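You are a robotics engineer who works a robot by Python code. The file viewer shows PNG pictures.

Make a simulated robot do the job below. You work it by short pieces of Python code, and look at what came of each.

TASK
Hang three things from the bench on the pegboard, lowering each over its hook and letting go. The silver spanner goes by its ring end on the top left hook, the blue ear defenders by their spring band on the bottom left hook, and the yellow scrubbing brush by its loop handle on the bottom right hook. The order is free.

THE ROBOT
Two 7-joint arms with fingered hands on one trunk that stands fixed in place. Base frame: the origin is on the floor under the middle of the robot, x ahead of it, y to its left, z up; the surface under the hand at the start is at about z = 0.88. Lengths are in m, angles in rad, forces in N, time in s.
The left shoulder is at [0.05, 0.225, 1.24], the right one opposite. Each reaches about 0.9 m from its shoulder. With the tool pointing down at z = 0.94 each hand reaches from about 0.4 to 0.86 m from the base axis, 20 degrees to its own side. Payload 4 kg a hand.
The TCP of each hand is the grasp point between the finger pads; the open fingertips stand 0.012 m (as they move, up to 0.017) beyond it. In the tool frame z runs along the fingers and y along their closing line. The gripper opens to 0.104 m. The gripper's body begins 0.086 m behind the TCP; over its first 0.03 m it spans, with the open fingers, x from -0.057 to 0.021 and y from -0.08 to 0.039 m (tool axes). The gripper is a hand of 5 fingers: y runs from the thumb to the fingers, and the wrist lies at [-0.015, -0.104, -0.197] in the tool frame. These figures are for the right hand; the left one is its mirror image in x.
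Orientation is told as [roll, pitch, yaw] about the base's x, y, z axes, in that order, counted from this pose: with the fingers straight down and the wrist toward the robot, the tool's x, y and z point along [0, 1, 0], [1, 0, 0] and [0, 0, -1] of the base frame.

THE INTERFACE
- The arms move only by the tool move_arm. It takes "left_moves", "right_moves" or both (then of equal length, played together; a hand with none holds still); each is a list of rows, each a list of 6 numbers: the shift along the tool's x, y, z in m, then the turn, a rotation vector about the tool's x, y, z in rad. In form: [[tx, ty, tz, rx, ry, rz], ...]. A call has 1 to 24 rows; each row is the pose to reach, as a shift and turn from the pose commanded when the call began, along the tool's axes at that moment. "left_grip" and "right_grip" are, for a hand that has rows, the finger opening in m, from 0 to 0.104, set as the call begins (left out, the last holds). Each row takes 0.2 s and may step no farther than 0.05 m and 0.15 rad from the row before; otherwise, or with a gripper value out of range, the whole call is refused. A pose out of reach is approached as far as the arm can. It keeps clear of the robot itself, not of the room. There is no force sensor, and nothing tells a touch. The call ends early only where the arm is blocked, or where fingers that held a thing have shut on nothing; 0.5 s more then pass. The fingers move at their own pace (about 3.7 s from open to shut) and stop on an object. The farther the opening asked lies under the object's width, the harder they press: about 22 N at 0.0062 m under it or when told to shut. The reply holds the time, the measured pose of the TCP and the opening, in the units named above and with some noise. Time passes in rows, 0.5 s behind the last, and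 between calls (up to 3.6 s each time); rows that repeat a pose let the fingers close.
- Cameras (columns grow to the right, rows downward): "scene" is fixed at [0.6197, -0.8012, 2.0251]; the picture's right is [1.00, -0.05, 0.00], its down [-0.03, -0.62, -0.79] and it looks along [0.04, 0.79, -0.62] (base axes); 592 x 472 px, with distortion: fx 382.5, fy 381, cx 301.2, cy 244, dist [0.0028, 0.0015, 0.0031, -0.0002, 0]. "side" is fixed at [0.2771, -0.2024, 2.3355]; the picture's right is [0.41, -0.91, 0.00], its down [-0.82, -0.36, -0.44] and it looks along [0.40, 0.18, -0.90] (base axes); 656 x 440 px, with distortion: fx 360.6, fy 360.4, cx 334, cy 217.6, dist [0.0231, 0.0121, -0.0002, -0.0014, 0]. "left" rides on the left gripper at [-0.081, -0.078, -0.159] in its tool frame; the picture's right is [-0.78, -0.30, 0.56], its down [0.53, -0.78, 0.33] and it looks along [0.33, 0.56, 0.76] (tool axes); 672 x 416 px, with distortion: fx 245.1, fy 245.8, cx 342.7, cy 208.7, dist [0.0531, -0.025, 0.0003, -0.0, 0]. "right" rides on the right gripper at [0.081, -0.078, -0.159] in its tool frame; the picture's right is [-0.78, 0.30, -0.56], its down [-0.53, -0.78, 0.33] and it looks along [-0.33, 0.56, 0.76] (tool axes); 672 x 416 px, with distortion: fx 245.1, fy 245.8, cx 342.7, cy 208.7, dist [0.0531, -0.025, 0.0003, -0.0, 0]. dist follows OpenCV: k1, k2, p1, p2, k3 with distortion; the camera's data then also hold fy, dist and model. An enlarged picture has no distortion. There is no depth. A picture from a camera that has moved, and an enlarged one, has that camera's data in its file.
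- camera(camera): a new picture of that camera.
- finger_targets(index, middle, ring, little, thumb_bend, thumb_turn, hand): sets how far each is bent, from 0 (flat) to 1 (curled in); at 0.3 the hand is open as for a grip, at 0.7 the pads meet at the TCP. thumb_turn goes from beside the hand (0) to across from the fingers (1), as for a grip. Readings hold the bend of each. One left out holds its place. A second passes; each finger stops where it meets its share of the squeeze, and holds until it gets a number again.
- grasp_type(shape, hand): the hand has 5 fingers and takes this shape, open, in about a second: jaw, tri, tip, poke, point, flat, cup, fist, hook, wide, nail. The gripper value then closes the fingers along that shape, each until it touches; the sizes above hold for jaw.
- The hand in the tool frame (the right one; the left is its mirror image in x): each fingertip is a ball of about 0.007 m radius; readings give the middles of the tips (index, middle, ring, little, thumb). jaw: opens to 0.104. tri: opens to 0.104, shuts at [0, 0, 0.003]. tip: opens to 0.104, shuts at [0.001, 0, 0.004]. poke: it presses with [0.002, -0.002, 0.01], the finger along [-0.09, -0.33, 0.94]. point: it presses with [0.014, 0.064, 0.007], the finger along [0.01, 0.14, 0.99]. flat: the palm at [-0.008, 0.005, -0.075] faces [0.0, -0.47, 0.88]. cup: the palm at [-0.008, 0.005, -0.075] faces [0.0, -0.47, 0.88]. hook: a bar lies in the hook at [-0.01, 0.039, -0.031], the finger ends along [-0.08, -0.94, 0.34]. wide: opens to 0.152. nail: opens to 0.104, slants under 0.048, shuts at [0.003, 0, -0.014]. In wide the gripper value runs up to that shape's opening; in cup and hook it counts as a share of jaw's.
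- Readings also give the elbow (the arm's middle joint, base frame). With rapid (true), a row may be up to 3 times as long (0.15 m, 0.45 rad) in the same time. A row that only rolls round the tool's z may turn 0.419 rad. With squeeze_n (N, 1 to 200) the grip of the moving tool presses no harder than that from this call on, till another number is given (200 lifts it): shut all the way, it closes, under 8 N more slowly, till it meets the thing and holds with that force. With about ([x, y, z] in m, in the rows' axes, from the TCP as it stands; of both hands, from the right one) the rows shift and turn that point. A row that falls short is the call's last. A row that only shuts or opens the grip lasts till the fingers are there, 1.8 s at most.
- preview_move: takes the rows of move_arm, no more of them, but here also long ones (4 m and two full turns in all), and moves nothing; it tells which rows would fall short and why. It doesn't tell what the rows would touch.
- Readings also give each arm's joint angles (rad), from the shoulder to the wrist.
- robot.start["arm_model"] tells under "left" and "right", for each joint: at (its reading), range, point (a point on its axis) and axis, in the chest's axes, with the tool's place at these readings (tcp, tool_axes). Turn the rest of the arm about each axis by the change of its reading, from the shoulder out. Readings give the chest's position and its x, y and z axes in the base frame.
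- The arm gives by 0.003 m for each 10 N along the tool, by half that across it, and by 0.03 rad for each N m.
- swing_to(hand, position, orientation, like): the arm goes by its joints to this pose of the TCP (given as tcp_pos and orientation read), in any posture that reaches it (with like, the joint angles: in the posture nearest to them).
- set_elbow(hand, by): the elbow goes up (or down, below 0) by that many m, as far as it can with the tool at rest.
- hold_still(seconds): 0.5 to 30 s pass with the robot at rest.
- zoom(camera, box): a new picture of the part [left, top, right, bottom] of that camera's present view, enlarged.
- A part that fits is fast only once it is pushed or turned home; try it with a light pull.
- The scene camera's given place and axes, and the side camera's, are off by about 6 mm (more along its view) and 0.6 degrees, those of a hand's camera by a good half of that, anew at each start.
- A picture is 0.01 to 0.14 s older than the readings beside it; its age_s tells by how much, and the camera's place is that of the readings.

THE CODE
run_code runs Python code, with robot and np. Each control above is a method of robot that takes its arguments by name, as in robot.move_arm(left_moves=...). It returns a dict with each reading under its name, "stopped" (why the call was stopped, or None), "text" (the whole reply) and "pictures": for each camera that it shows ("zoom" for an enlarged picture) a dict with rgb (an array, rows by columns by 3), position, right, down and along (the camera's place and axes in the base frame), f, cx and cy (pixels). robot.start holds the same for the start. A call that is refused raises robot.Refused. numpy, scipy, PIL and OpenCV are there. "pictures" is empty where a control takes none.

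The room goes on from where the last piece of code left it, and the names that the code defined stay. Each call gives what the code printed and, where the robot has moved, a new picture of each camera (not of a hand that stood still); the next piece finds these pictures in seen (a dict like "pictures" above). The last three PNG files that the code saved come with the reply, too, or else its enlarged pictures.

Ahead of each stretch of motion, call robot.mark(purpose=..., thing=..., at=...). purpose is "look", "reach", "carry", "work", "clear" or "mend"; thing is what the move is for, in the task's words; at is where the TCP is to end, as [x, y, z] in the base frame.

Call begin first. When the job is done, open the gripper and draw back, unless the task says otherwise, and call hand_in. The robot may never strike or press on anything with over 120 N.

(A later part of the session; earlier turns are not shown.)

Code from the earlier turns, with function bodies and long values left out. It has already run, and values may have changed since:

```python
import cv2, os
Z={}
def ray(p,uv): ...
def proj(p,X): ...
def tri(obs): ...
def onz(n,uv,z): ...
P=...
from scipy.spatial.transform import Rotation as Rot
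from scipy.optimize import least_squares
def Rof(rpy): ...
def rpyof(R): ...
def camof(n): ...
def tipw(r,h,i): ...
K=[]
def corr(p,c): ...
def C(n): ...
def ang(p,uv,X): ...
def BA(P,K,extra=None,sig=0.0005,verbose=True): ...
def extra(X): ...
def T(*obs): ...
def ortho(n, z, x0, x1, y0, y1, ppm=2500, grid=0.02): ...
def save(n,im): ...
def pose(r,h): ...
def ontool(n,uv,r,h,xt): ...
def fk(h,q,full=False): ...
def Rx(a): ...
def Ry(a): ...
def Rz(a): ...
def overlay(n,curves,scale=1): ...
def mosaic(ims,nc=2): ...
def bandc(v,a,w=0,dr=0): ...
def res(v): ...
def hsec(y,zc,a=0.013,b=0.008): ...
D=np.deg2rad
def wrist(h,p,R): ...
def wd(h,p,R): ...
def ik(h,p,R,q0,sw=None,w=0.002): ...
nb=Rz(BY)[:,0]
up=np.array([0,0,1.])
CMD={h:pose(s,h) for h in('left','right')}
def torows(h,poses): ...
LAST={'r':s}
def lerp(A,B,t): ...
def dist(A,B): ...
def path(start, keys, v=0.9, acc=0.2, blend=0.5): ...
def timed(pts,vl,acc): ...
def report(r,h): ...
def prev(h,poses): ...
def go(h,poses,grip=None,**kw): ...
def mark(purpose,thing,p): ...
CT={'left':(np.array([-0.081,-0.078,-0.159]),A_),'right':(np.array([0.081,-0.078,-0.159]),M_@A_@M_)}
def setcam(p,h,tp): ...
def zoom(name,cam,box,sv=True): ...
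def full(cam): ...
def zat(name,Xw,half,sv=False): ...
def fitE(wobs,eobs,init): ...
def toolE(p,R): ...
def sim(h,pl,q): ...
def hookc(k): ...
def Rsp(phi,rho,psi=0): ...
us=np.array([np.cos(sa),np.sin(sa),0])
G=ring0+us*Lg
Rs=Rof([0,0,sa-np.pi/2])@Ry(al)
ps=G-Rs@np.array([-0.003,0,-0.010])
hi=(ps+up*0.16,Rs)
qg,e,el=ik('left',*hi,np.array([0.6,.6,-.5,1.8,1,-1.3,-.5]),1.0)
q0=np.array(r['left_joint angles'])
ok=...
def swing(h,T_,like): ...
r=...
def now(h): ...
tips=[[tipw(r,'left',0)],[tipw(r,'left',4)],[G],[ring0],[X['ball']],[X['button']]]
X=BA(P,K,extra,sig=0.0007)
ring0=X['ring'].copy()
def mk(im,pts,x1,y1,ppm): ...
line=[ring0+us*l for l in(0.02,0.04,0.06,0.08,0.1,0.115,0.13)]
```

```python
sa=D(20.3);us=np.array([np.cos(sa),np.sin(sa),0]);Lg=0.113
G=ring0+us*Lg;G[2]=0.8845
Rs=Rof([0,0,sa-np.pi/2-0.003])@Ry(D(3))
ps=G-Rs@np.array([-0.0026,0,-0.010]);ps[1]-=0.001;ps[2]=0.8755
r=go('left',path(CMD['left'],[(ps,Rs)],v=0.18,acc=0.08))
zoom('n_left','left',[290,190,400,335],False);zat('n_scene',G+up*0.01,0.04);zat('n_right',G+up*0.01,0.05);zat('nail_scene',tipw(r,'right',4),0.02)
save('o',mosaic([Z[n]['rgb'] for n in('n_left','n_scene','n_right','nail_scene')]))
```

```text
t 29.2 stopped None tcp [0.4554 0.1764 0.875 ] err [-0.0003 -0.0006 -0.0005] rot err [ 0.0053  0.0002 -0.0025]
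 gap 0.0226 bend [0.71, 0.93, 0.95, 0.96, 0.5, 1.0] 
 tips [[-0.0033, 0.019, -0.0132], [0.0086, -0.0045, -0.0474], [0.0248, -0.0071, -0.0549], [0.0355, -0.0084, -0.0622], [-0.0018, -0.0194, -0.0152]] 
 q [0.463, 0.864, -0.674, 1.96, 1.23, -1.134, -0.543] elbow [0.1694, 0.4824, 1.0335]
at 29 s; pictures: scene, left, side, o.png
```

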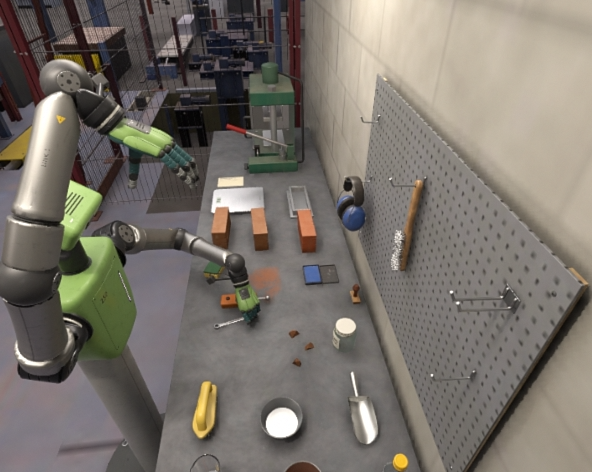

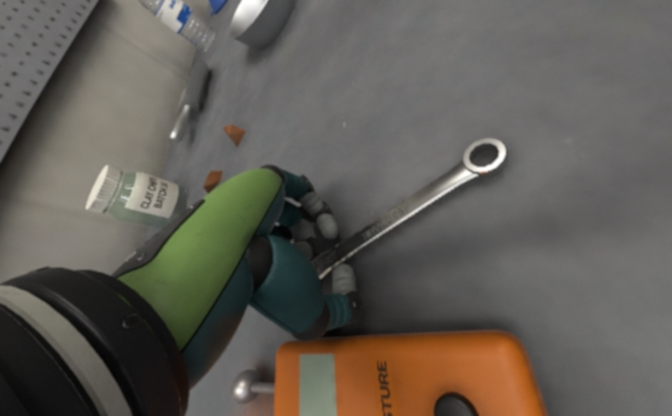

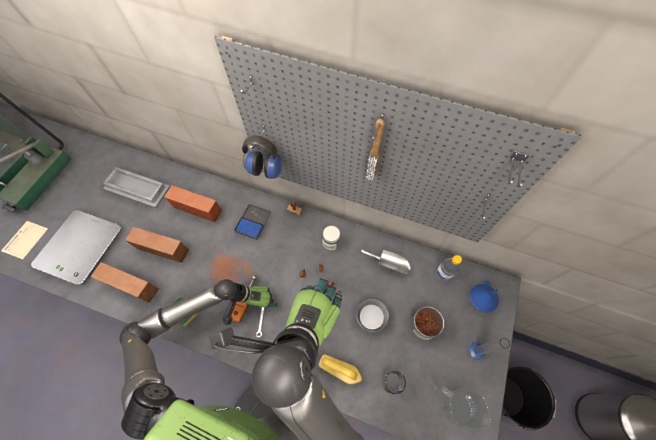

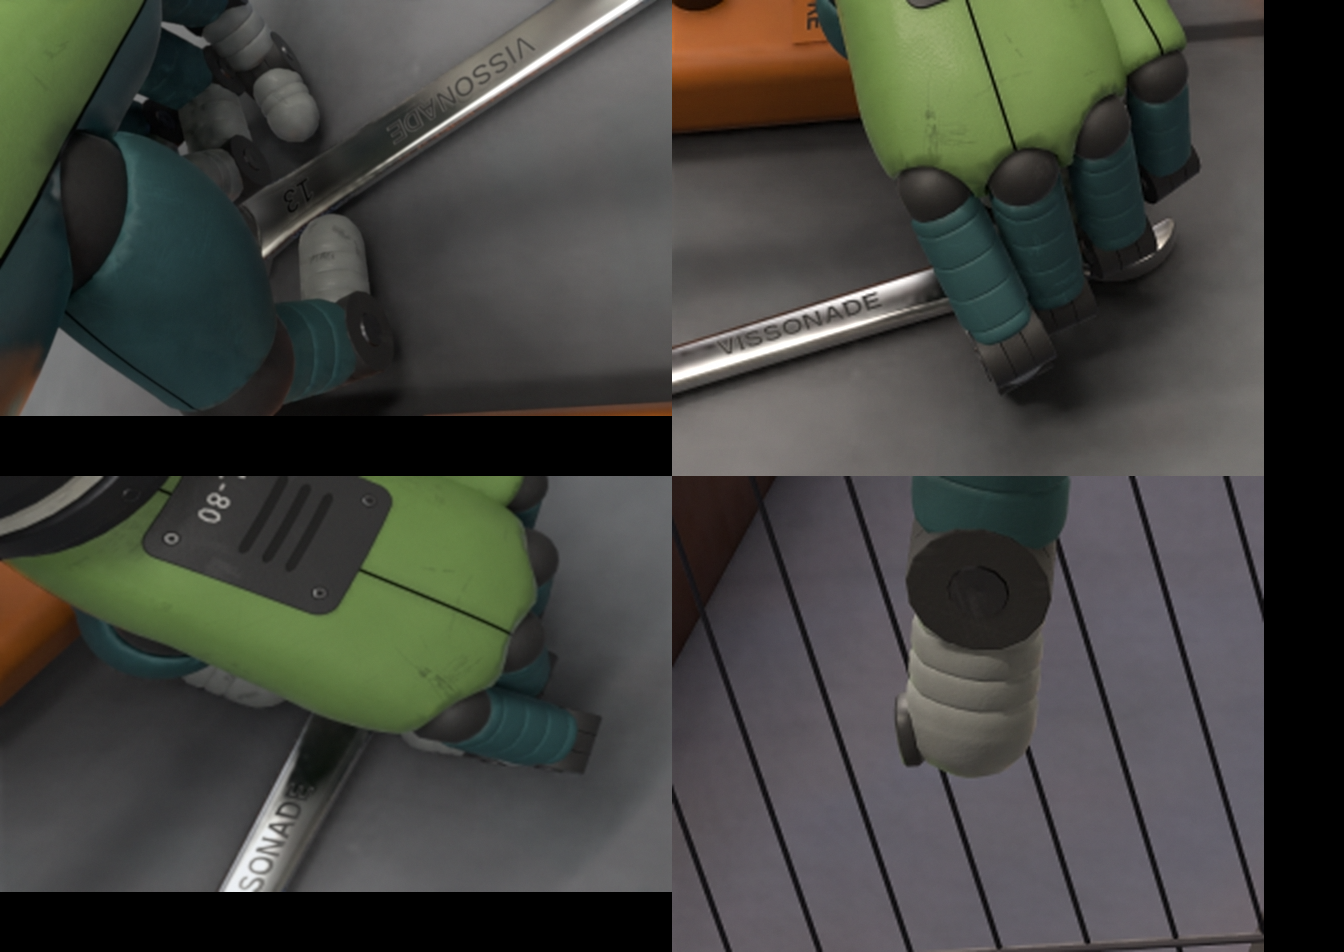

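```python
zat('r3_left',ring0,0.025);save('o',overlay('r3_left',[[ring0]]))
ps2=ps+np.array([0,0.0004,-0.003])
r=go('left',[(ps2,Rs)])
```

```text
t 29.7 stopped None tcp [0.4558 0.1774 0.8739] err [ 0.0001 -0.      0.0014] rot err [ 0.0024 -0.0009  0.0005]
 gap 0.0229 bend [0.72, 0.93, 0.95, 0.96, 0.5, 1.0] 
 tips [[-0.0033, 0.0189, -0.0131], [0.0086, -0.0045, -0.0474], [0.0248, -0.0071, -0.0549], [0.0355, -0.0084, -0.0622], [-0.0018, -0.0194, -0.0152]] 
 q [0.459, 0.866, -0.674, 1.957, 1.232, -1.127, -0.55] elbow [0.169, 0.4839, 1.0373]
at 30 s; pictures: scene, side, o.png
```

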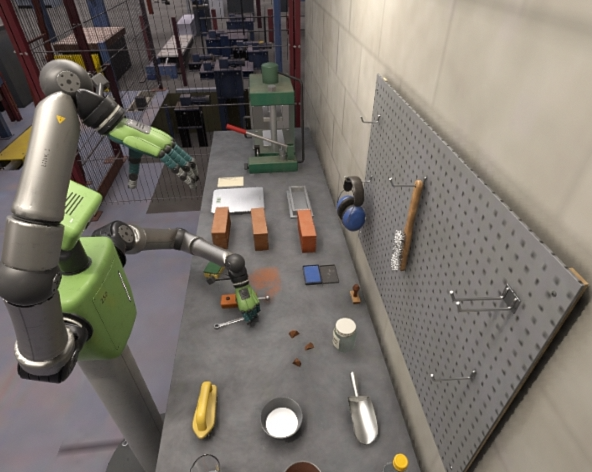

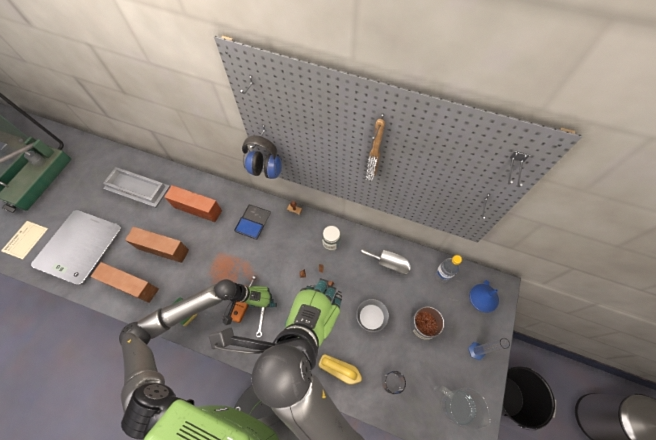

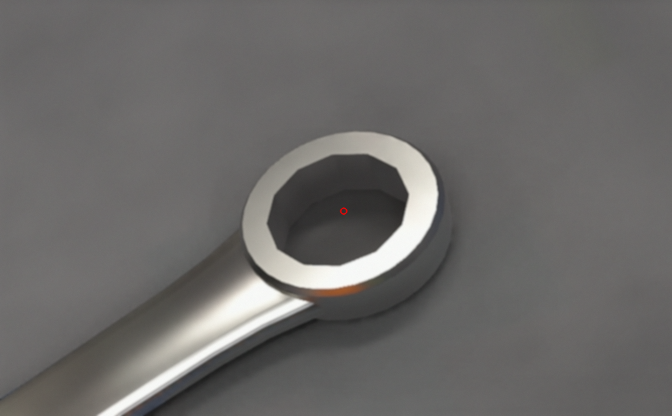

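```python
r=go('left',[CMD['left']],grip=0.0,squeeze_n=10)
zoom('n_left','left',[290,190,400,335],False);zat('n_scene',G-us*0.04,0.07);zoom('n2_left','left',[305,215,385,285],False);zat('r4_left',ring0,0.025)
save('o',mosaic([Z[n]['rgb'] for n in('n_left','n_scene','n2_left','r4_left')]))
```

```text
t 31.2 stopped None tcp [0.4558 0.1775 0.8739] err [0.0001 0.0001 0.0014] rot err [ 0.0023  0.0023 -0.0005]
 gap 0.0106 bend [0.74, 0.96, 0.98, 0.99, 0.5, 1.0] 
 tips [[-0.0042, 0.0116, -0.0141], [0.0081, -0.004, -0.0515], [0.025, -0.007, -0.0589], [0.0354, -0.0086, -0.0644], [-0.003, -0.0131, -0.016]] 
 q [0.459, 0.866, -0.674, 1.957, 1.232, -1.129, -0.55] elbow [0.169, 0.4839, 1.0373]
at 31 s; pictures: scene, left, side, o.png
```

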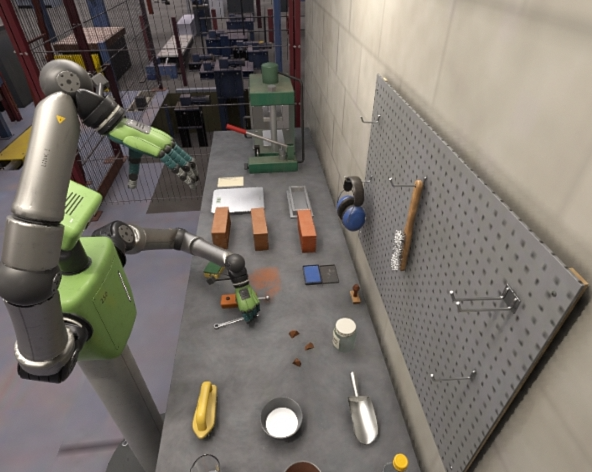

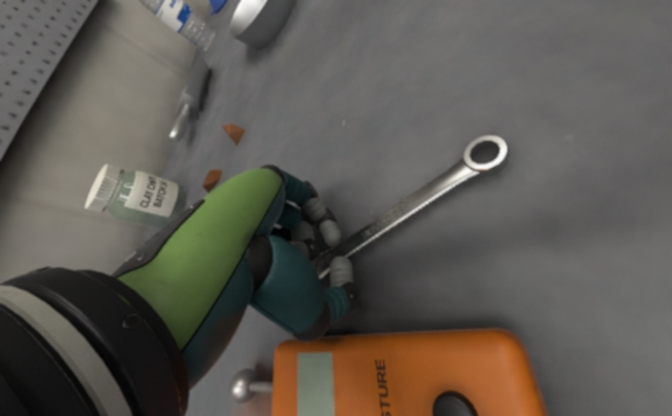

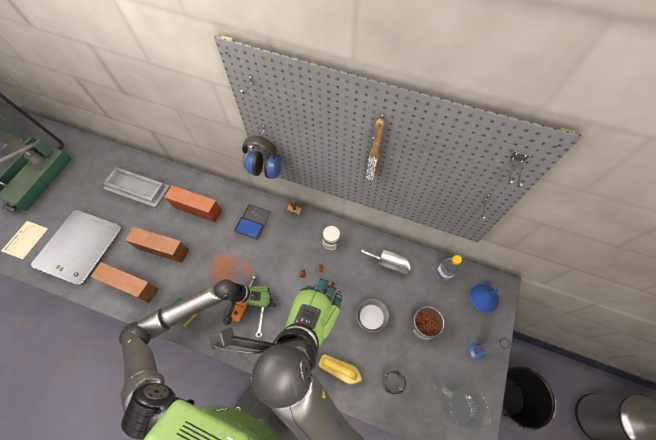

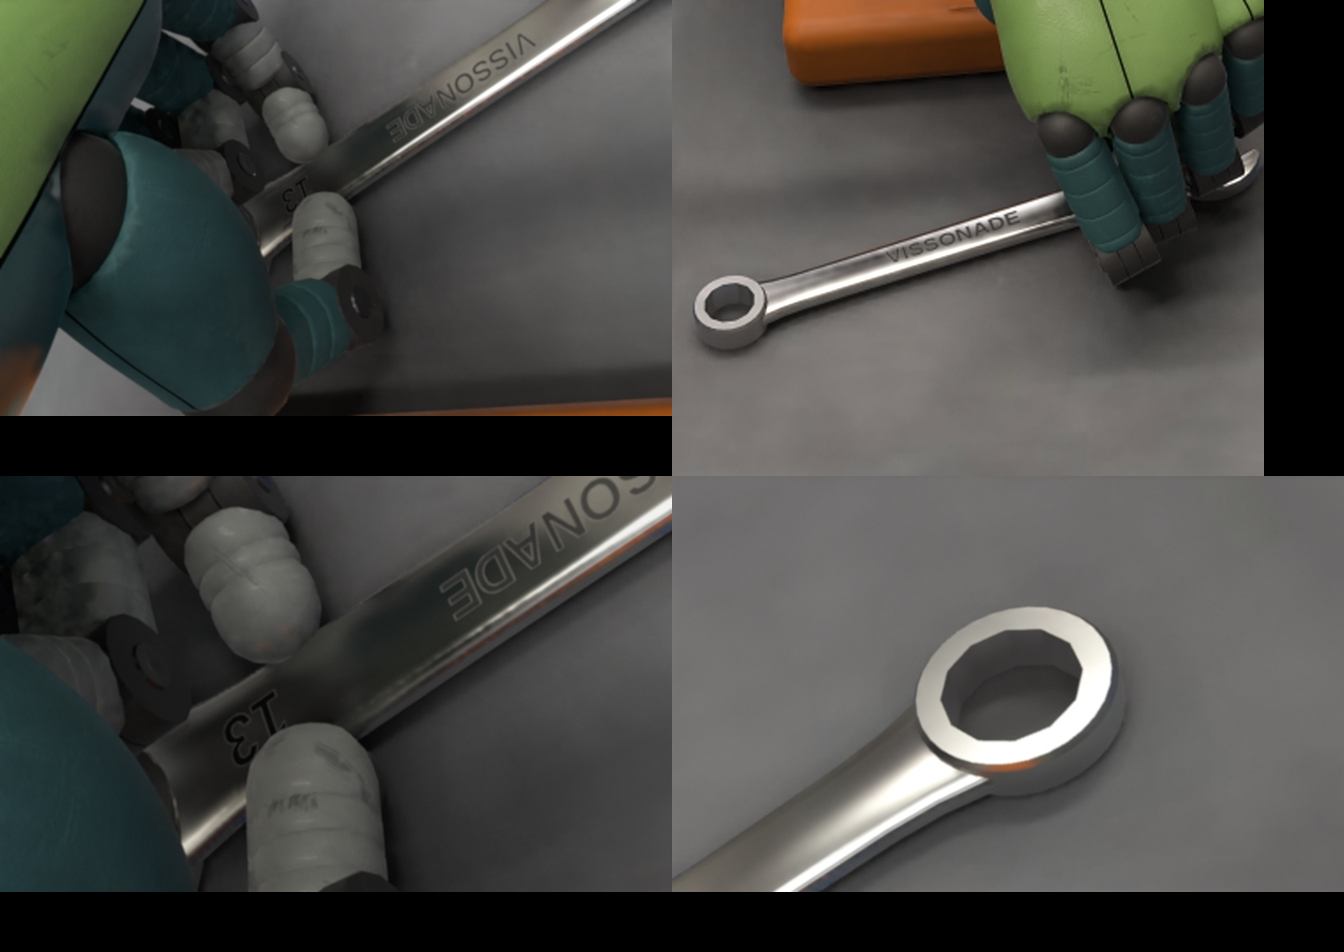

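```python
Rend=Rsp(10,12);pend=X['tl_bend']+nb*0.014-up*0.003+Rend@np.array([Lg+0.003,0,0.011])
mark('carry','silver spanner',pend)
p,R=CMD['left']
r=go('left',[(p+up*d,R) for d in(0.004,0.011,0.019,0.027,0.033)])
zoom('n_left','left',[290,110,530,335],False);zat('n_scene',G-us*0.04+up*0.02,0.08);zoom('n2_left','left',[305,215,385,285],False);zat('n_right',G-us*0.04+up*0.02,0.08)
save('o',mosaic([Z[n]['rgb'] for n in('n_left','n_scene','n2_left','n_right')]))
```

```text
t 32.7 stopped None tcp [0.4559 0.1776 0.9047] err [ 0.0002  0.0002 -0.0008] rot err [ 0.0043 -0.0002 -0.0005]
 gap 0.0092 bend [0.75, 0.98, 0.99, 1.0, 0.5, 1.0] 
 tips [[-0.0039, 0.01, -0.0138], [0.0092, -0.0041, -0.0547], [0.0251, -0.0056, -0.0622], [0.0376, -0.0061, -0.0669], [-0.0035, -0.014, -0.0147]] 
 q [0.508, 0.881, -0.653, 1.998, 1.265, -1.187, -0.504] elbow [0.1784, 0.4887, 1.0458]
at 33 s; pictures: scene, left, side, o.png
```

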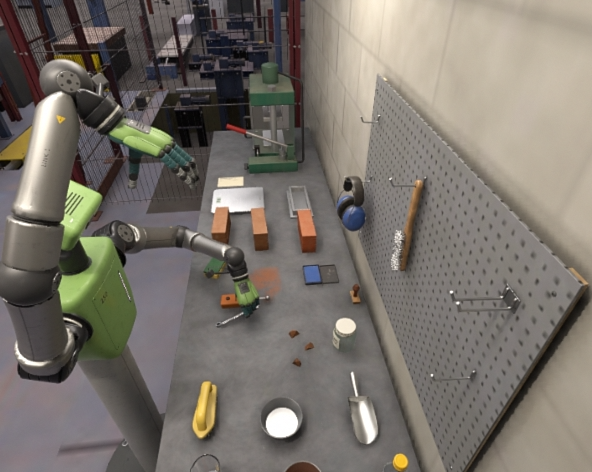

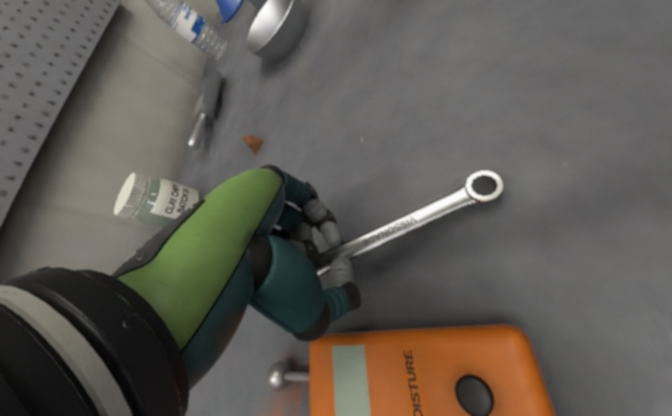

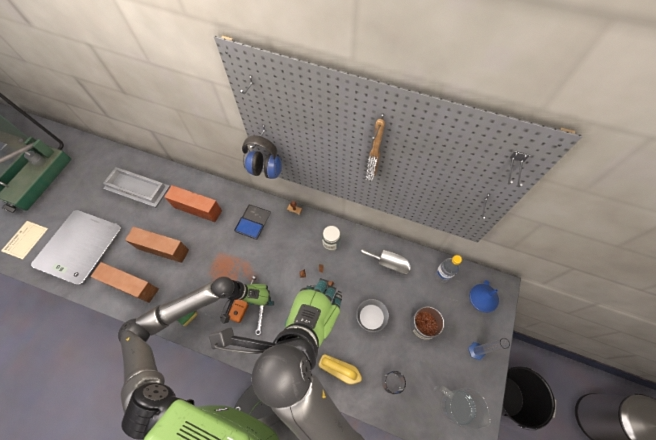

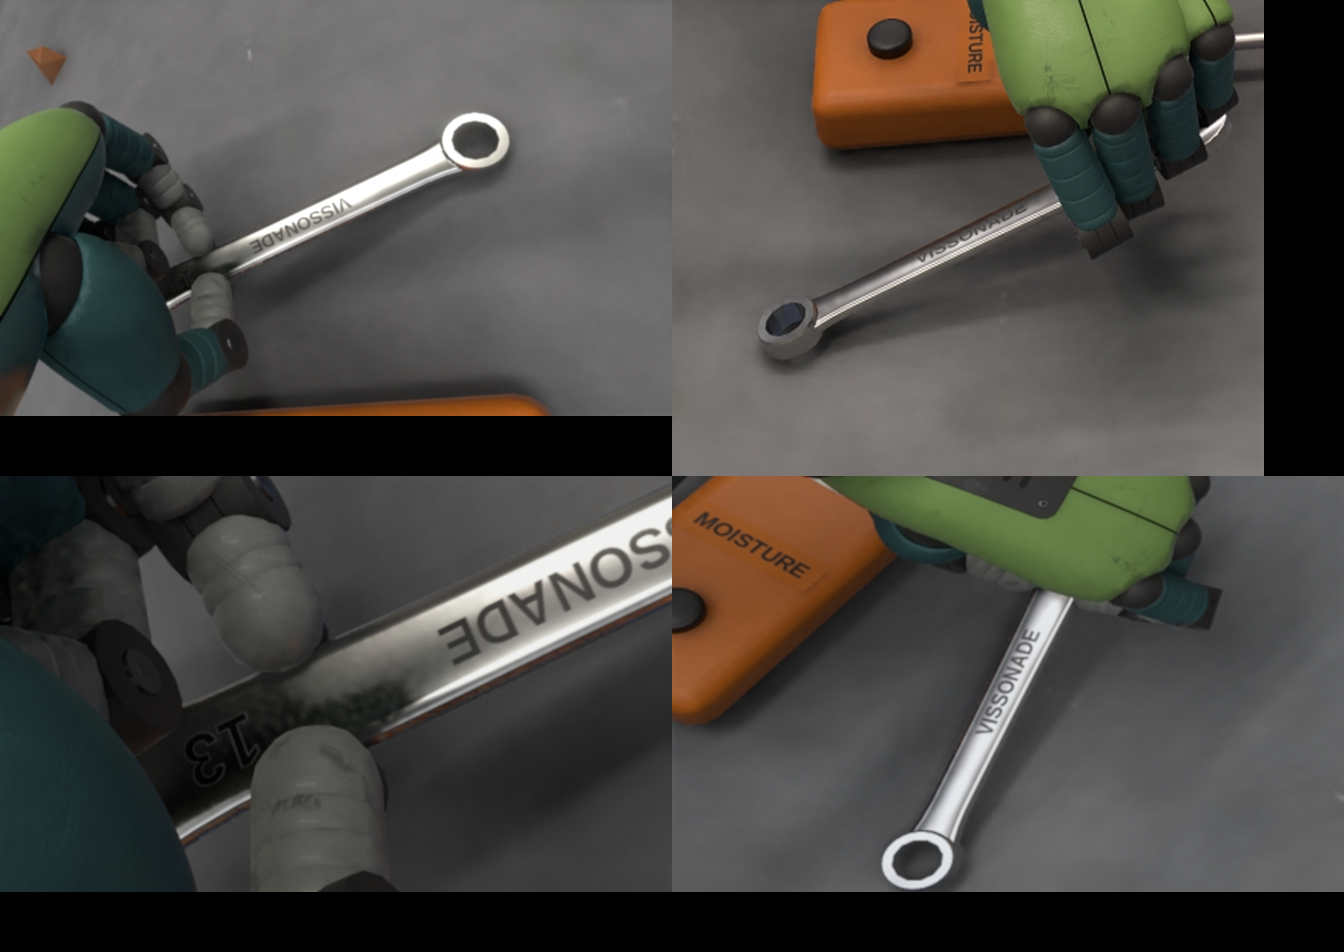

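```python
rt=T(('n_left',(475.5,139.5)),('n_scene',(114,319)),('n_right',(245,383)));print(rt,rt[0]-ring0)
tp=now('left');print('in tool',tp[1].T@(rt[0]-tp[0]))
zat('r5_left',rt[0],0.02);zat('r5_scene',rt[0],0.02);zat('j5_scene',G+us*0.03+up*0.04,0.03);zoom('j5_left','left',[290,225,360,295],False)
save('o',mosaic([Z[n]['rgb'] for n in('r5_left','r5_scene','j5_scene','j5_left')]))
```

```text
(array([0.3531, 0.1439, 0.8929]), array([0.0004, 0.0004, 0.0006])) [0.0063 0.0062 0.0034]
in tool [-0.1086 -0.0037  0.0062]
at 33 s; pictures: o.png
```

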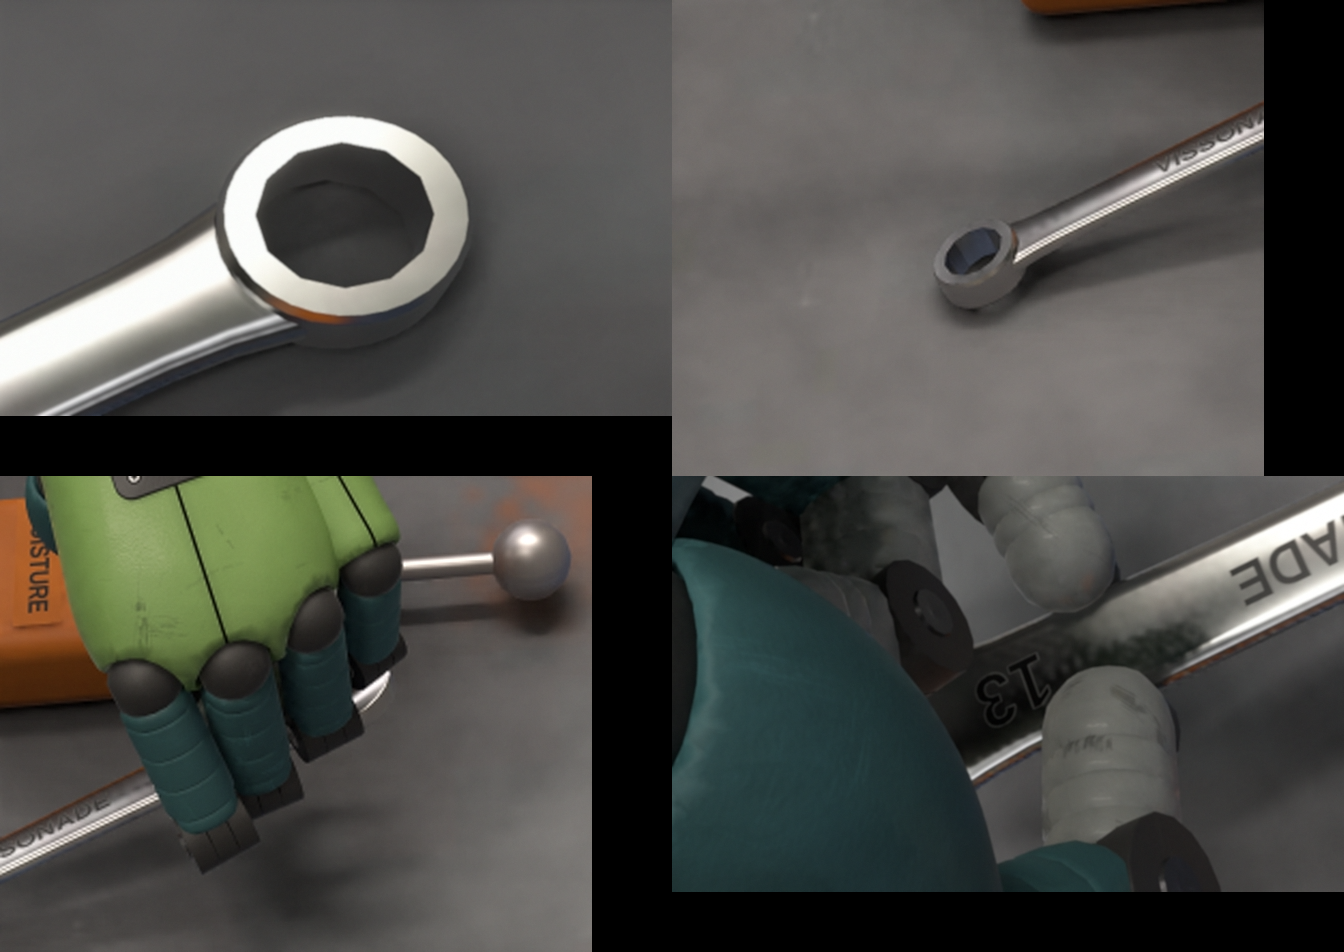

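```python
Z['n2a_left']=Z['n2_left']
p,R=CMD['left']
r=go('left',[(p+up*d-us*d*0.12,R) for d in(0.004,0.011,0.019,0.027,0.035,0.043,0.051,0.056)])
zoom('n_left','left',[290,110,530,335],False);zat('n_scene',G-us*0.04+up*0.06,0.08);zoom('n2_left','left',[305,215,385,285],False);zat('n_right',G-us*0.05+up*0.06,0.08)
save('o',mosaic([Z[n]['rgb'] for n in('n_left','n_scene','n2_left','n_right')]))
```

```text
t 34.7 stopped None tcp [0.4494 0.175  0.9614] err [-0.     -0.0001 -0.0001] rot err [ 0.0043 -0.0002 -0.0025]
 gap 0.0062 bend [0.75, 1.0, 1.0, 1.0, 0.5, 1.0] 
 tips [[-0.0027, 0.0089, -0.0143], [0.0091, -0.002, -0.0588], [0.025, -0.0037, -0.0647], [0.0373, -0.0051, -0.0709], [-0.0032, -0.0135, -0.0138]] 
 q [0.595, 0.902, -0.614, 2.079, 1.326, -1.286, -0.412] elbow [0.1913, 0.4947, 1.0625]
at 35 s; pictures: scene, left, side, o.png
```

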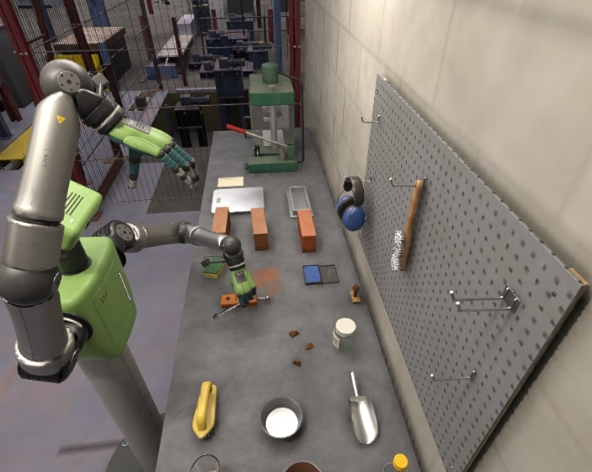

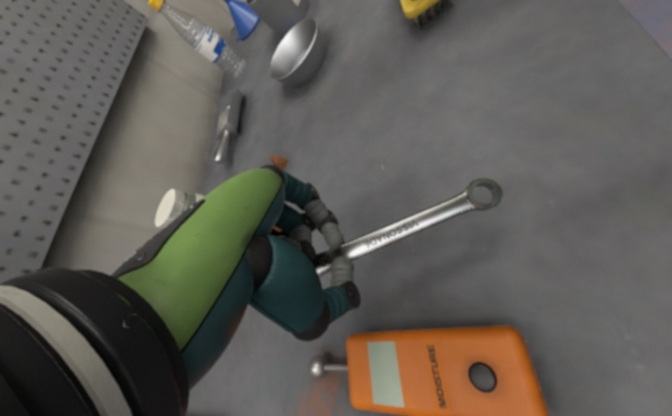

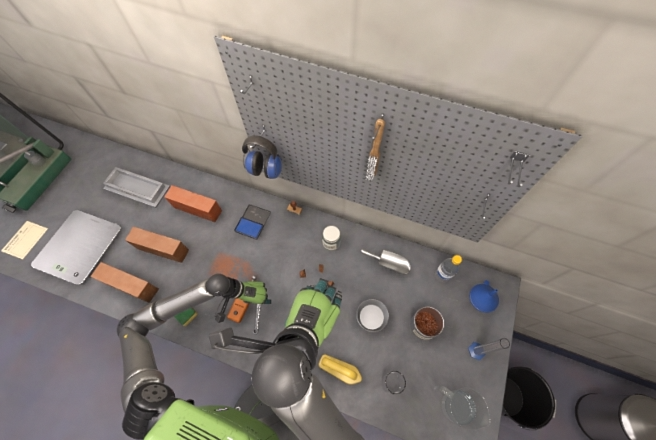

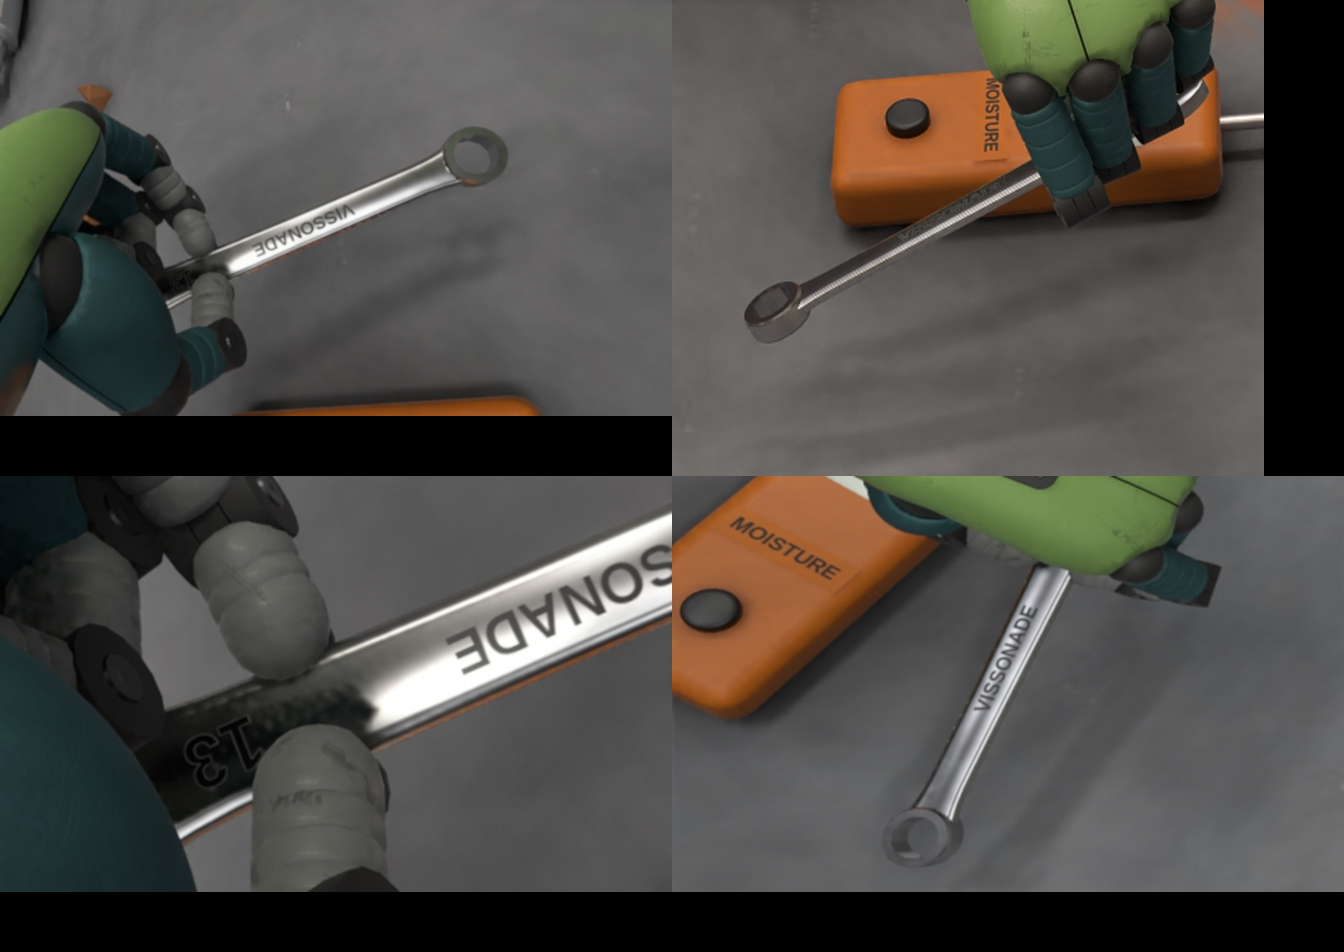

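```python
rt=T(('n_left',(475,154)),('n_scene',(100,302)),('n_right',(244,361)));print(rt)
tp=now('left');print('in tool',tp[1].T@(rt[0]-tp[0]))
zat('r6_left',rt[0],0.02);zat('r6_scene',rt[0],0.02);zat('r6_side',rt[0],0.02);zat('r6_right',rt[0],0.02)
save('o',mosaic([Z[n]['rgb'] for n in('r6_left','r6_scene','r6_side','r6_right')]))
```

```text
(array([0.3484, 0.1432, 0.9412]), array([0.0005, 0.0005, 0.0008]))
in tool [-0.1068 -0.0046  0.0145]
at 35 s; pictures: o.png
```

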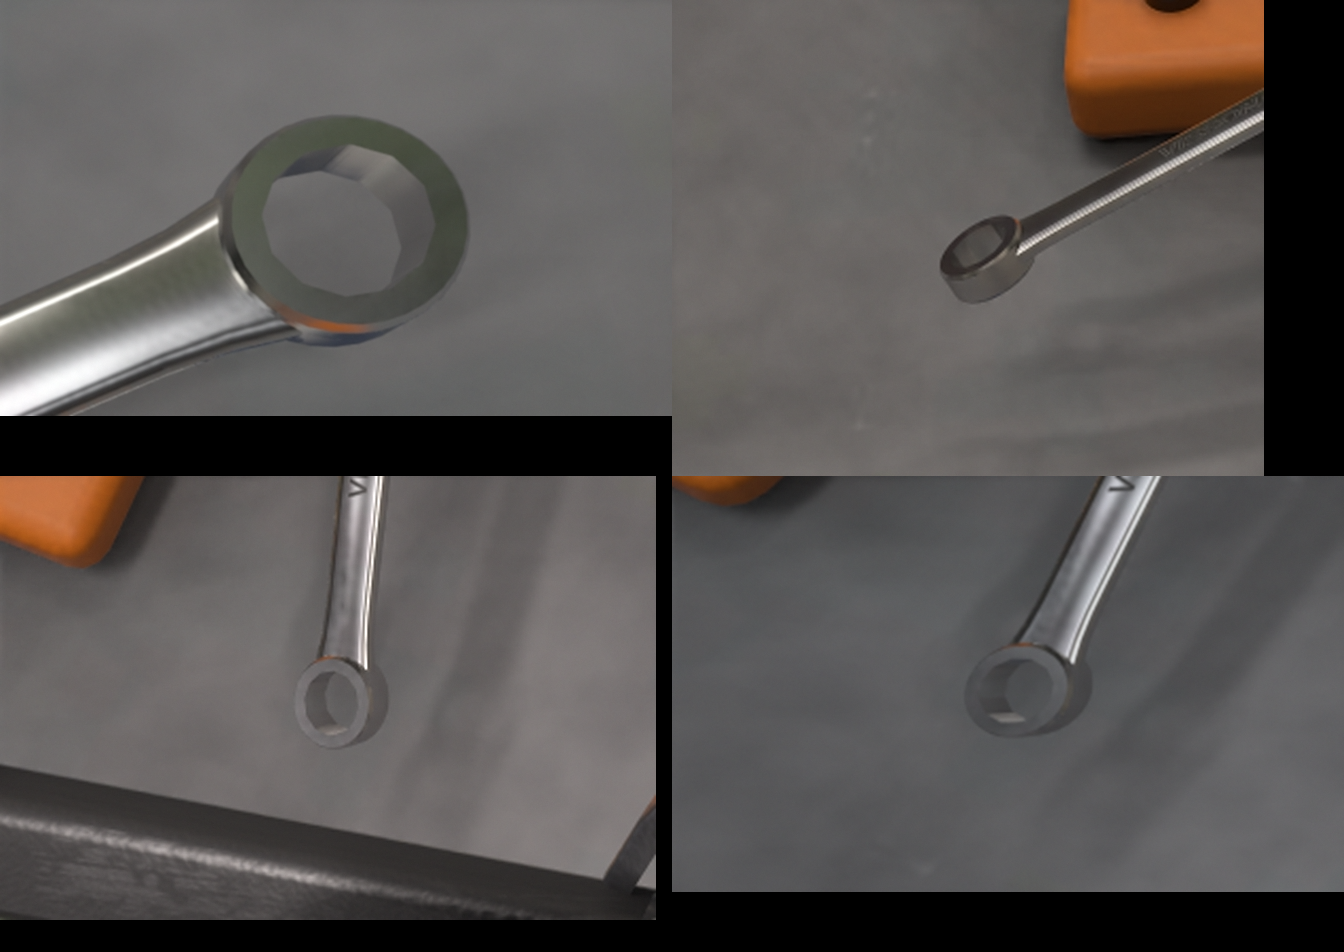

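```python
c3=[(364,154),(393,166),(409,194),(402,224),(378,250),(342,265),(305,266),(278,250),(267,223),(276,193),(299,170),(330,156)]
c5=[(343,143),(386,152),(420,179),(434,215),(423,251),(391,277),(346,287),(301,277),(268,251),(257,215),(268,179),(299,152)]
c6=[(348,145),(391,157),(422,184),(434,221),(422,259),(391,286),(348,296),(305,284),(275,256),(263,218),(275,182),(306,155)]
zt=0.889
pc=np.array([onz(C('r3_left'),uv,zt) for uv in c3]);cc=pc.mean(0)
RS0=Rof([0,0,sa-np.pi/2]);S0=cc-up*0.004
loc=(pc-S0)@RS0;print(cc,np.hypot(loc[:,0],loc[:,1]),np.degrees(np.arctan2(loc[:,1],loc[:,0])))
Rc=np.hypot(loc[:,0],loc[:,1]).mean()
pp=dict(Z['n2_left']);setcam(pp,'left',(np.array([0.4558,0.1775,0.8739]),Rot.from_rotvec([0.002,0.001,0]).as_matrix()@Rs));Z['n20_left']=pp
FT=np.array([(onz(C('n20_left'),uv,zt-0.0028)-S0)@RS0 for uv in[(441,109),(453,145),(278,216)]]);print(FT)
ph0=np.mean((np.degrees(np.arctan2(loc[:,1],loc[:,0]))+10)%30-10);print(ph0)
COR=np.array([[Rc*np.cos(D(ph0+30*k)),Rc*np.sin(D(ph0+30*k)),-0.004] for k in range(12)])
def fitS(init,corners,pts):
    def f(v):
        R=Rot.from_rotvec(v[3:]).as_matrix()@init[1];p=init[0]+v[:3];r=[]
        for n,cs in corners.items():
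            uv=proj(C(n),p+COR@R.T)
            for q_ in cs: r+=list(uv[np.argmin(np.linalg.norm(uv-q_,axis=1))]-q_)
        for m,n,uv,w in pts: r+=list((proj(C(n),p+R@m)[0]-uv)*w)
        return r
    o=least_squares(f,np.zeros(6),x_scale=[.01]*3+[.1]*3);print('res',np.round(o.fun,1))
    return init[0]+o.x[:3],Rot.from_rotvec(o.x[3:]).as_matrix()@init[1]
RT=np.array([0,0,-0.004])
def intool(S,tp):
    p=tp[1].T@(S[0]-tp[0]);R=tp[1].T@S[1];L=(-0.003-p[0])/R[0,0]
    print('ring in tool',p,'zyx deg',Rot.from_matrix(R).as_euler('ZYX',degrees=True),'L',L,'shaft at pinch',p+R[:,0]*L);return p,R
intool((S0,RS0),Z['n20_left']['tool'])
t5=Z['r5_left']['tool'];S5=fitS((np.array([0.354,0.1435,0.889]),t5[1]@Ry(D(11))@Rx(D(-12))),{'r5_left':c5},[(FT[i],'n2a_left',uv,.5) for i,uv in enumerate([(438,151),(453,189),(244,237)])]+[(RT,'r5_scene',(302,251),.3)]);intool(S5,t5)
S6=fitS((rt[0]-up*0.004+[0.001,-0.001,0],tp[1]@Ry(D(15))@Rx(D(-25))),{'r6_left':c6},[(FT[i],'n2_left',uv,.5) for i,uv in enumerate([(447,163),(462,198),(248,241)])]+[(RT,'r6_scene',(308,247),.3),(RT,'r6_side',(330,227),.3),(RT,'r6_right',(344,215),.3)]);hS=intool(S6,tp)
```

```text
[0.3475 0.1369 0.889 ] [0.0073 0.0074 0.0074 0.0074 0.0075 0.0075 0.0077 0.0075 0.0074 0.0074 0.0073 0.0073] [ 146.6372  175.8664 -150.5569 -121.1123  -92.0001  -61.9962  -32.1527   -2.117    29.5685   61.2831   90.036   118.0941]
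[[ 0.0884  0.0016 -0.0012]
 [ 0.0887 -0.0033 -0.0012]
 [ 0.1147  0.0018 -0.0012]]
-1.5374843408407612
ring in tool [-0.1149  0.0008 -0.0171] zyx deg [-0.1721 -2.986  -0.1183] L 0.11208248100659741 shaft at pinch [-0.003   0.0005 -0.0113]
res [-1.5 -0.5 -0.1 -0.8 -0.1 -1.8 -0.1 -1.2  0.5 -0.   0.4  1.3  0.6  1.2  0.9  1.   1.2  0.2 -0.1  0.1 -0.4  0.3 -0.6  0.9 -0.9 -0.3 -2.1 -0.5  1.4
 -0.5  0.7  2.4]
ring in tool [-0.1079 -0.0025  0.012 ] zyx deg [  1.0356  12.534  -10.5905] L 0.10748821867580659 shaft at pinch [-0.003  -0.0006 -0.0113]
res [-0.2  0.9 -0.3  0.4  0.6  1.8  0.8  2.9  1.4  2.1  0.5  1.3 -0.1 -0.9 -0.2 -1.4 -1.3 -2.5 -0.3 -2.1 -0.7 -2.4 -0.7 -0.9 -0.3 -0.2 -1.4  1.4  2.
  1.2  0.1  1.6  1.6  0.3 -0.5  0.1]
ring in tool [-0.1061 -0.0035  0.02  ] zyx deg [  0.9996  16.5876 -16.3988] L 0.1076418447453126 shaft at pinch [-0.003  -0.0017 -0.0108]
at 35 s; pictures: none, as the robot has not moved
```

```python
def toolS(p,R):
    Rt=R@hS[1].T;return p-Rt@hS[0],Rt
dt=X['tl_tip']-X['tl_bend'];dt/=np.linalg.norm(dt)
for phi in(40,45,50,55,60):
    print(phi,np.array([wd('left',*toolS(X['tl_tip']+dt*0.012,Rsp(phi,rho))) for rho in(0,10,20,30,40)]))
for phi in(0,5,10,15):
    print('end',phi,np.array([wd('left',*toolS(X['tl_bend']+nb*0.016-up*0.003,Rsp(phi,rho))) for rho in(0,5,10,20)]))
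Tp=toolS(X['tl_tip']+dt*0.02-nb*0.03,Rsp(50,20));print(Tp,rpyof(Tp[1]),dist(CMD['left'],Tp))
qq,e,el=ik('left',*Tp,np.array([2,.3,-.8,.6,.2,-1.2,1.1]),0.9);print(qq,e)
print(Rot.from_matrix(Tp[1]@CMD['left'][1].T).as_rotvec(degrees=True))
m1=(np.array([0.53,0.12,1.0]),lerp(CMD['left'],Tp,0.36)[1])
pl=path(CMD['left'],[m1],v=0.7,acc=0.15);pl2=path(m1,[lerp(m1,(Tp[0]-nb*0.10,Tp[1]),0.75),Tp],v=0.8,acc=0.15)
print(len(pl),len(pl2));sim('left',pl+pl2,r['left_joint angles'])
for p,R in (pl+pl2)[::2]: print('ring',p+R@hS[0],'g in tool',R.T@-up,'cam',p+R@CT['left'][0])
```

```text
40 [0.6469 0.6419 0.6438 0.6525 0.6674]
45 [0.6603 0.6551 0.6569 0.6657 0.6808]
50 [0.6758 0.6705 0.6722 0.681  0.6961]
55 [0.693  0.6877 0.6894 0.698  0.7131]
60 [0.7118 0.7065 0.7082 0.7167 0.7315]
end 0 [0.6545 0.6538 0.6537 0.6559]
end 5 [0.6452 0.644  0.6437 0.6458]
end 10 [0.6384 0.6368 0.6363 0.6384]
end 15 [0.6344 0.6324 0.6316 0.6337]
(array([0.7382, 0.3494, 1.5461]), array([[-0.5555,  0.3688,  0.7452],
       [ 0.2036,  0.9293, -0.3081],
       [-0.8062, -0.0194, -0.5913]])) [-0.9379  0.0194  1.193 ] 16.750029512809675
[ 2.0318  0.4089 -0.8353  0.7222  0.5664 -1.5152  1.5335] 2.461777001430303e-06
[-71.9043   2.2474 124.6917]
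14 22
[0.4508 0.1741 0.9622] [ 0.59  0.9  -0.61  2.08  1.33 -1.28 -0.4 ] 0.0 0.38
[0.4531 0.1726 0.9633] [ 0.58  0.9  -0.6   2.08  1.32 -1.27 -0.38] 0.0 0.38
[0.4575 0.1695 0.9654] [ 0.58  0.89 -0.59  2.08  1.3  -1.25 -0.34] 0.0 0.38
[0.4638 0.1652 0.9684] [ 0.57  0.88 -0.58  2.08  1.28 -1.22 -0.28] 0.0 0.38
[0.4719 0.1597 0.9723] [ 0.55  0.87 -0.56  2.08  1.24 -1.19 -0.2 ] 0.0 0.38
[0.4808 0.1536 0.9765] [ 0.54  0.85 -0.54  2.08  1.19 -1.16 -0.1 ] 0.0 0.379
[0.4897 0.1475 0.9808] [ 0.52  0.83 -0.53  2.08  1.13 -1.13 -0.01] 0.0 0.378
[0.4986 0.1415 0.985 ] [ 0.5   0.8  -0.51  2.09  1.07 -1.11  0.09] 0.0 0.377
[0.5075 0.1354 0.9892] [ 0.49  0.77 -0.49  2.09  0.99 -1.1   0.2 ] 0.0 0.375
[0.5156 0.1299 0.9931] [ 0.47  0.74 -0.48  2.1   0.92 -1.1   0.29] 0.0 0.374
[0.5219 0.1256 0.9961] [ 0.46  0.71 -0.47  2.1   0.86 -1.1   0.36] 0.0 0.373
[0.5263 0.1225 0.9982] [ 0.46  0.68 -0.46  2.11  0.81 -1.1   0.41] 0.0 0.372
[0.5286 0.1209 0.9993] [ 0.45  0.67 -0.46  2.11  0.79 -1.1   0.44] 0.0 0.372
[0.53 0.12 1.  ] [ 0.45  0.66 -0.45  2.11  0.77 -1.11  0.45] 0.0 0.371
[0.5308 0.1217 1.0041] [ 0.45  0.66 -0.45  2.11  0.77 -1.11  0.46] 0.0 0.37
[0.5326 0.1253 1.013 ] [ 0.46  0.67 -0.43  2.12  0.77 -1.13  0.49] 0.0 0.368
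[0.5357 0.1318 1.0289] [ 0.47  0.67 -0.4   2.13  0.77 -1.15  0.54] 0.0 0.364
[0.5402 0.141  1.0514] [ 0.5   0.67 -0.37  2.15  0.77 -1.2   0.6 ] 0.0 0.359
[0.5459 0.1528 1.0803] [ 0.54  0.67 -0.32  2.16  0.76 -1.25  0.68] 0.0 0.355
[0.5528 0.1669 1.1147] [ 0.59  0.66 -0.28  2.17  0.75 -1.33  0.77] 0.0 0.353
[0.5598 0.1814 1.15  ] [ 0.66  0.65 -0.25  2.17  0.75 -1.41  0.86] 0.0 0.354
[0.5668 0.1958 1.1854] [ 0.75  0.64 -0.23  2.15  0.73 -1.49  0.95] 0.0 0.358
[0.5739 0.2103 1.2206] [ 0.84  0.63 -0.21  2.13  0.71 -1.57  1.03] 0.0 0.365
[0.5816 0.2247 1.2558] [ 0.93  0.62 -0.21  2.09  0.69 -1.64  1.1 ] 0.0 0.377
[0.5903 0.2391 1.2908] [ 1.03  0.6  -0.21  2.03  0.66 -1.71  1.16] 0.0 0.393
[0.6    0.2535 1.3254] [ 1.14  0.59 -0.23  1.96  0.62 -1.77  1.21] 0.0 0.413
[0.6112 0.2677 1.3597] [ 1.24  0.57 -0.25  1.87  0.57 -1.81  1.25] 0.0 0.436
[0.6242 0.2819 1.3934] [ 1.35  0.54 -0.27  1.77  0.52 -1.84  1.29] 0.0 0.463
[0.6395 0.2958 1.4262] [ 1.45  0.51 -0.3   1.64  0.46 -1.85  1.32] 0.0 0.493
[0.6583 0.3093 1.4573] [ 1.55  0.48 -0.34  1.49  0.4  -1.83  1.34] 0.0 0.527
[0.6812 0.3216 1.4848] [ 1.65  0.44 -0.37  1.32  0.34 -1.78  1.36] 0.0 0.563
[0.7017 0.3316 1.5069] [ 1.74  0.4  -0.4   1.14  0.29 -1.73  1.38] 0.0 0.594
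[0.7177 0.3394 1.524 ] [ 1.82  0.36 -0.42  0.98  0.26 -1.67  1.39] 0.0 0.618
[0.729  0.3449 1.5363] [ 1.89  0.33 -0.43  0.85  0.23 -1.62  1.4 ] 0.0 0.636
[0.7358 0.3482 1.5436] [ 1.93  0.31 -0.44  0.76  0.22 -1.58  1.4 ] 0.0 0.647
[0.7382 0.3494 1.5461] [ 1.95  0.3  -0.45  0.72  0.21 -1.57  1.41] 0.0 0.65
ring [0.3515 0.1398 0.9369] g in tool [-0.0494 -0.0071  0.9988] cam [0.3396 0.2164 1.1164]
ring [0.3607 0.1278 0.9417] g in tool [-0.0336 -0.0416  0.9986] cam [0.3439 0.2102 1.1182]
ring [0.382  0.103  0.9528] g in tool [ 0.0075 -0.1109  0.9938] cam [0.3532 0.1963 1.1222]
ring [0.4109 0.0747 0.968 ] g in tool [ 0.0707 -0.1863  0.9799] cam [0.3656 0.178  1.1278]
ring [0.4424 0.0493 0.9847] g in tool [ 0.1454 -0.248   0.9578] cam [0.3792 0.1586 1.134 ]
ring [0.4695 0.0311 0.999 ] g in tool [ 0.2126 -0.2863  0.9343] cam [0.3912 0.1422 1.1396]
ring [0.4826 0.0234 1.006 ] g in tool [ 0.2455 -0.3002  0.9217] cam [0.3971 0.1344 1.1424]
ring [0.4871 0.0232 1.0121] g in tool [ 0.2576 -0.3046  0.917 ] cam [0.3991 0.134  1.147 ]
ring [0.4983 0.0311 1.0406] g in tool [ 0.2902 -0.3146  0.9038] cam [0.4035 0.141  1.1716]
ring [0.5219 0.0493 1.0997] g in tool [ 0.3585 -0.3272  0.8743] cam [0.4132 0.1554 1.2228]
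ring [0.5544 0.0778 1.1802] g in tool [ 0.4512 -0.3264  0.8306] cam [0.4279 0.175  1.2932]
ring [0.5869 0.111  1.2614] g in tool [ 0.5411 -0.3047  0.7838] cam [0.4444 0.1953 1.3653]
ring [0.6205 0.1485 1.3413] g in tool [ 0.6228 -0.2632  0.7367] cam [0.4646 0.2163 1.4378]
ring [0.6565 0.1893 1.4187] g in tool [ 0.6924 -0.2048  0.6918] cam [0.4907 0.2384 1.5098]
ring [0.6971 0.2323 1.492 ] g in tool [ 0.7466 -0.1343  0.6516] cam [0.5249 0.2613 1.5798]
ring [0.7473 0.2732 1.5553] g in tool [ 0.7823 -0.0626  0.6198] cam [0.5724 0.2838 1.6419]
ring [0.7882 0.302  1.5968] g in tool [ 0.7992 -0.0108  0.601 ] cam [0.613  0.3    1.6835]
ring [0.8082 0.3165 1.6173] g in tool [0.8055 0.0159 0.5924] cam [0.6333 0.3083 1.7043]
at 35 s; pictures: none, as the robot has not moved
```

```python
Tp=toolS(X['tl_tip']+dt*0.02-nb*0.03,Rsp(48,12))
m1=(np.array([0.52,0.14,1.03]),lerp(CMD['left'],Tp,0.33)[1])
r=go('left',path(CMD['left'],[m1],v=0.7,acc=0.15))
def ringc(S):
    c=np.vstack([COR,COR[:1]]);return [S[0]+c@S[1].T]+[[S[0]+S[1]@f] for f in FT]
def Snow():
    tp=now('left');return tp[0]+tp[1]@hS[0],tp[1]@hS[1]
S=Snow()
zat('r7_left',S[0],0.02);zat('r7_scene',S[0],0.02);zoom('n7_left','left',[305,215,385,285],False);zat('r7_right',S[0],0.02)
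save('o',mosaic([overlay(n,ringc(S)) for n in('r7_left','r7_scene','n7_left','r7_right')]))
```

```text
t 37.5 stopped None tcp [0.5203 0.1407 1.0297] err [ 0.0003  0.0007 -0.0003] rot err [-0.      0.0018 -0.0045]
 gap 0.0059 bend [0.75, 1.0, 1.0, 1.0, 0.5, 1.0] 
 tips [[-0.004, 0.0089, -0.0127], [0.0091, -0.002, -0.0588], [0.025, -0.0037, -0.0647], [0.0373, -0.0051, -0.0709], [-0.002, -0.0133, -0.0139]] 
 q [0.494, 0.771, -0.429, 2.143, 0.922, -1.101, 0.438] elbow [0.1899, 0.4634, 1.0223]
at 38 s; pictures: scene, left, side, o.png
```

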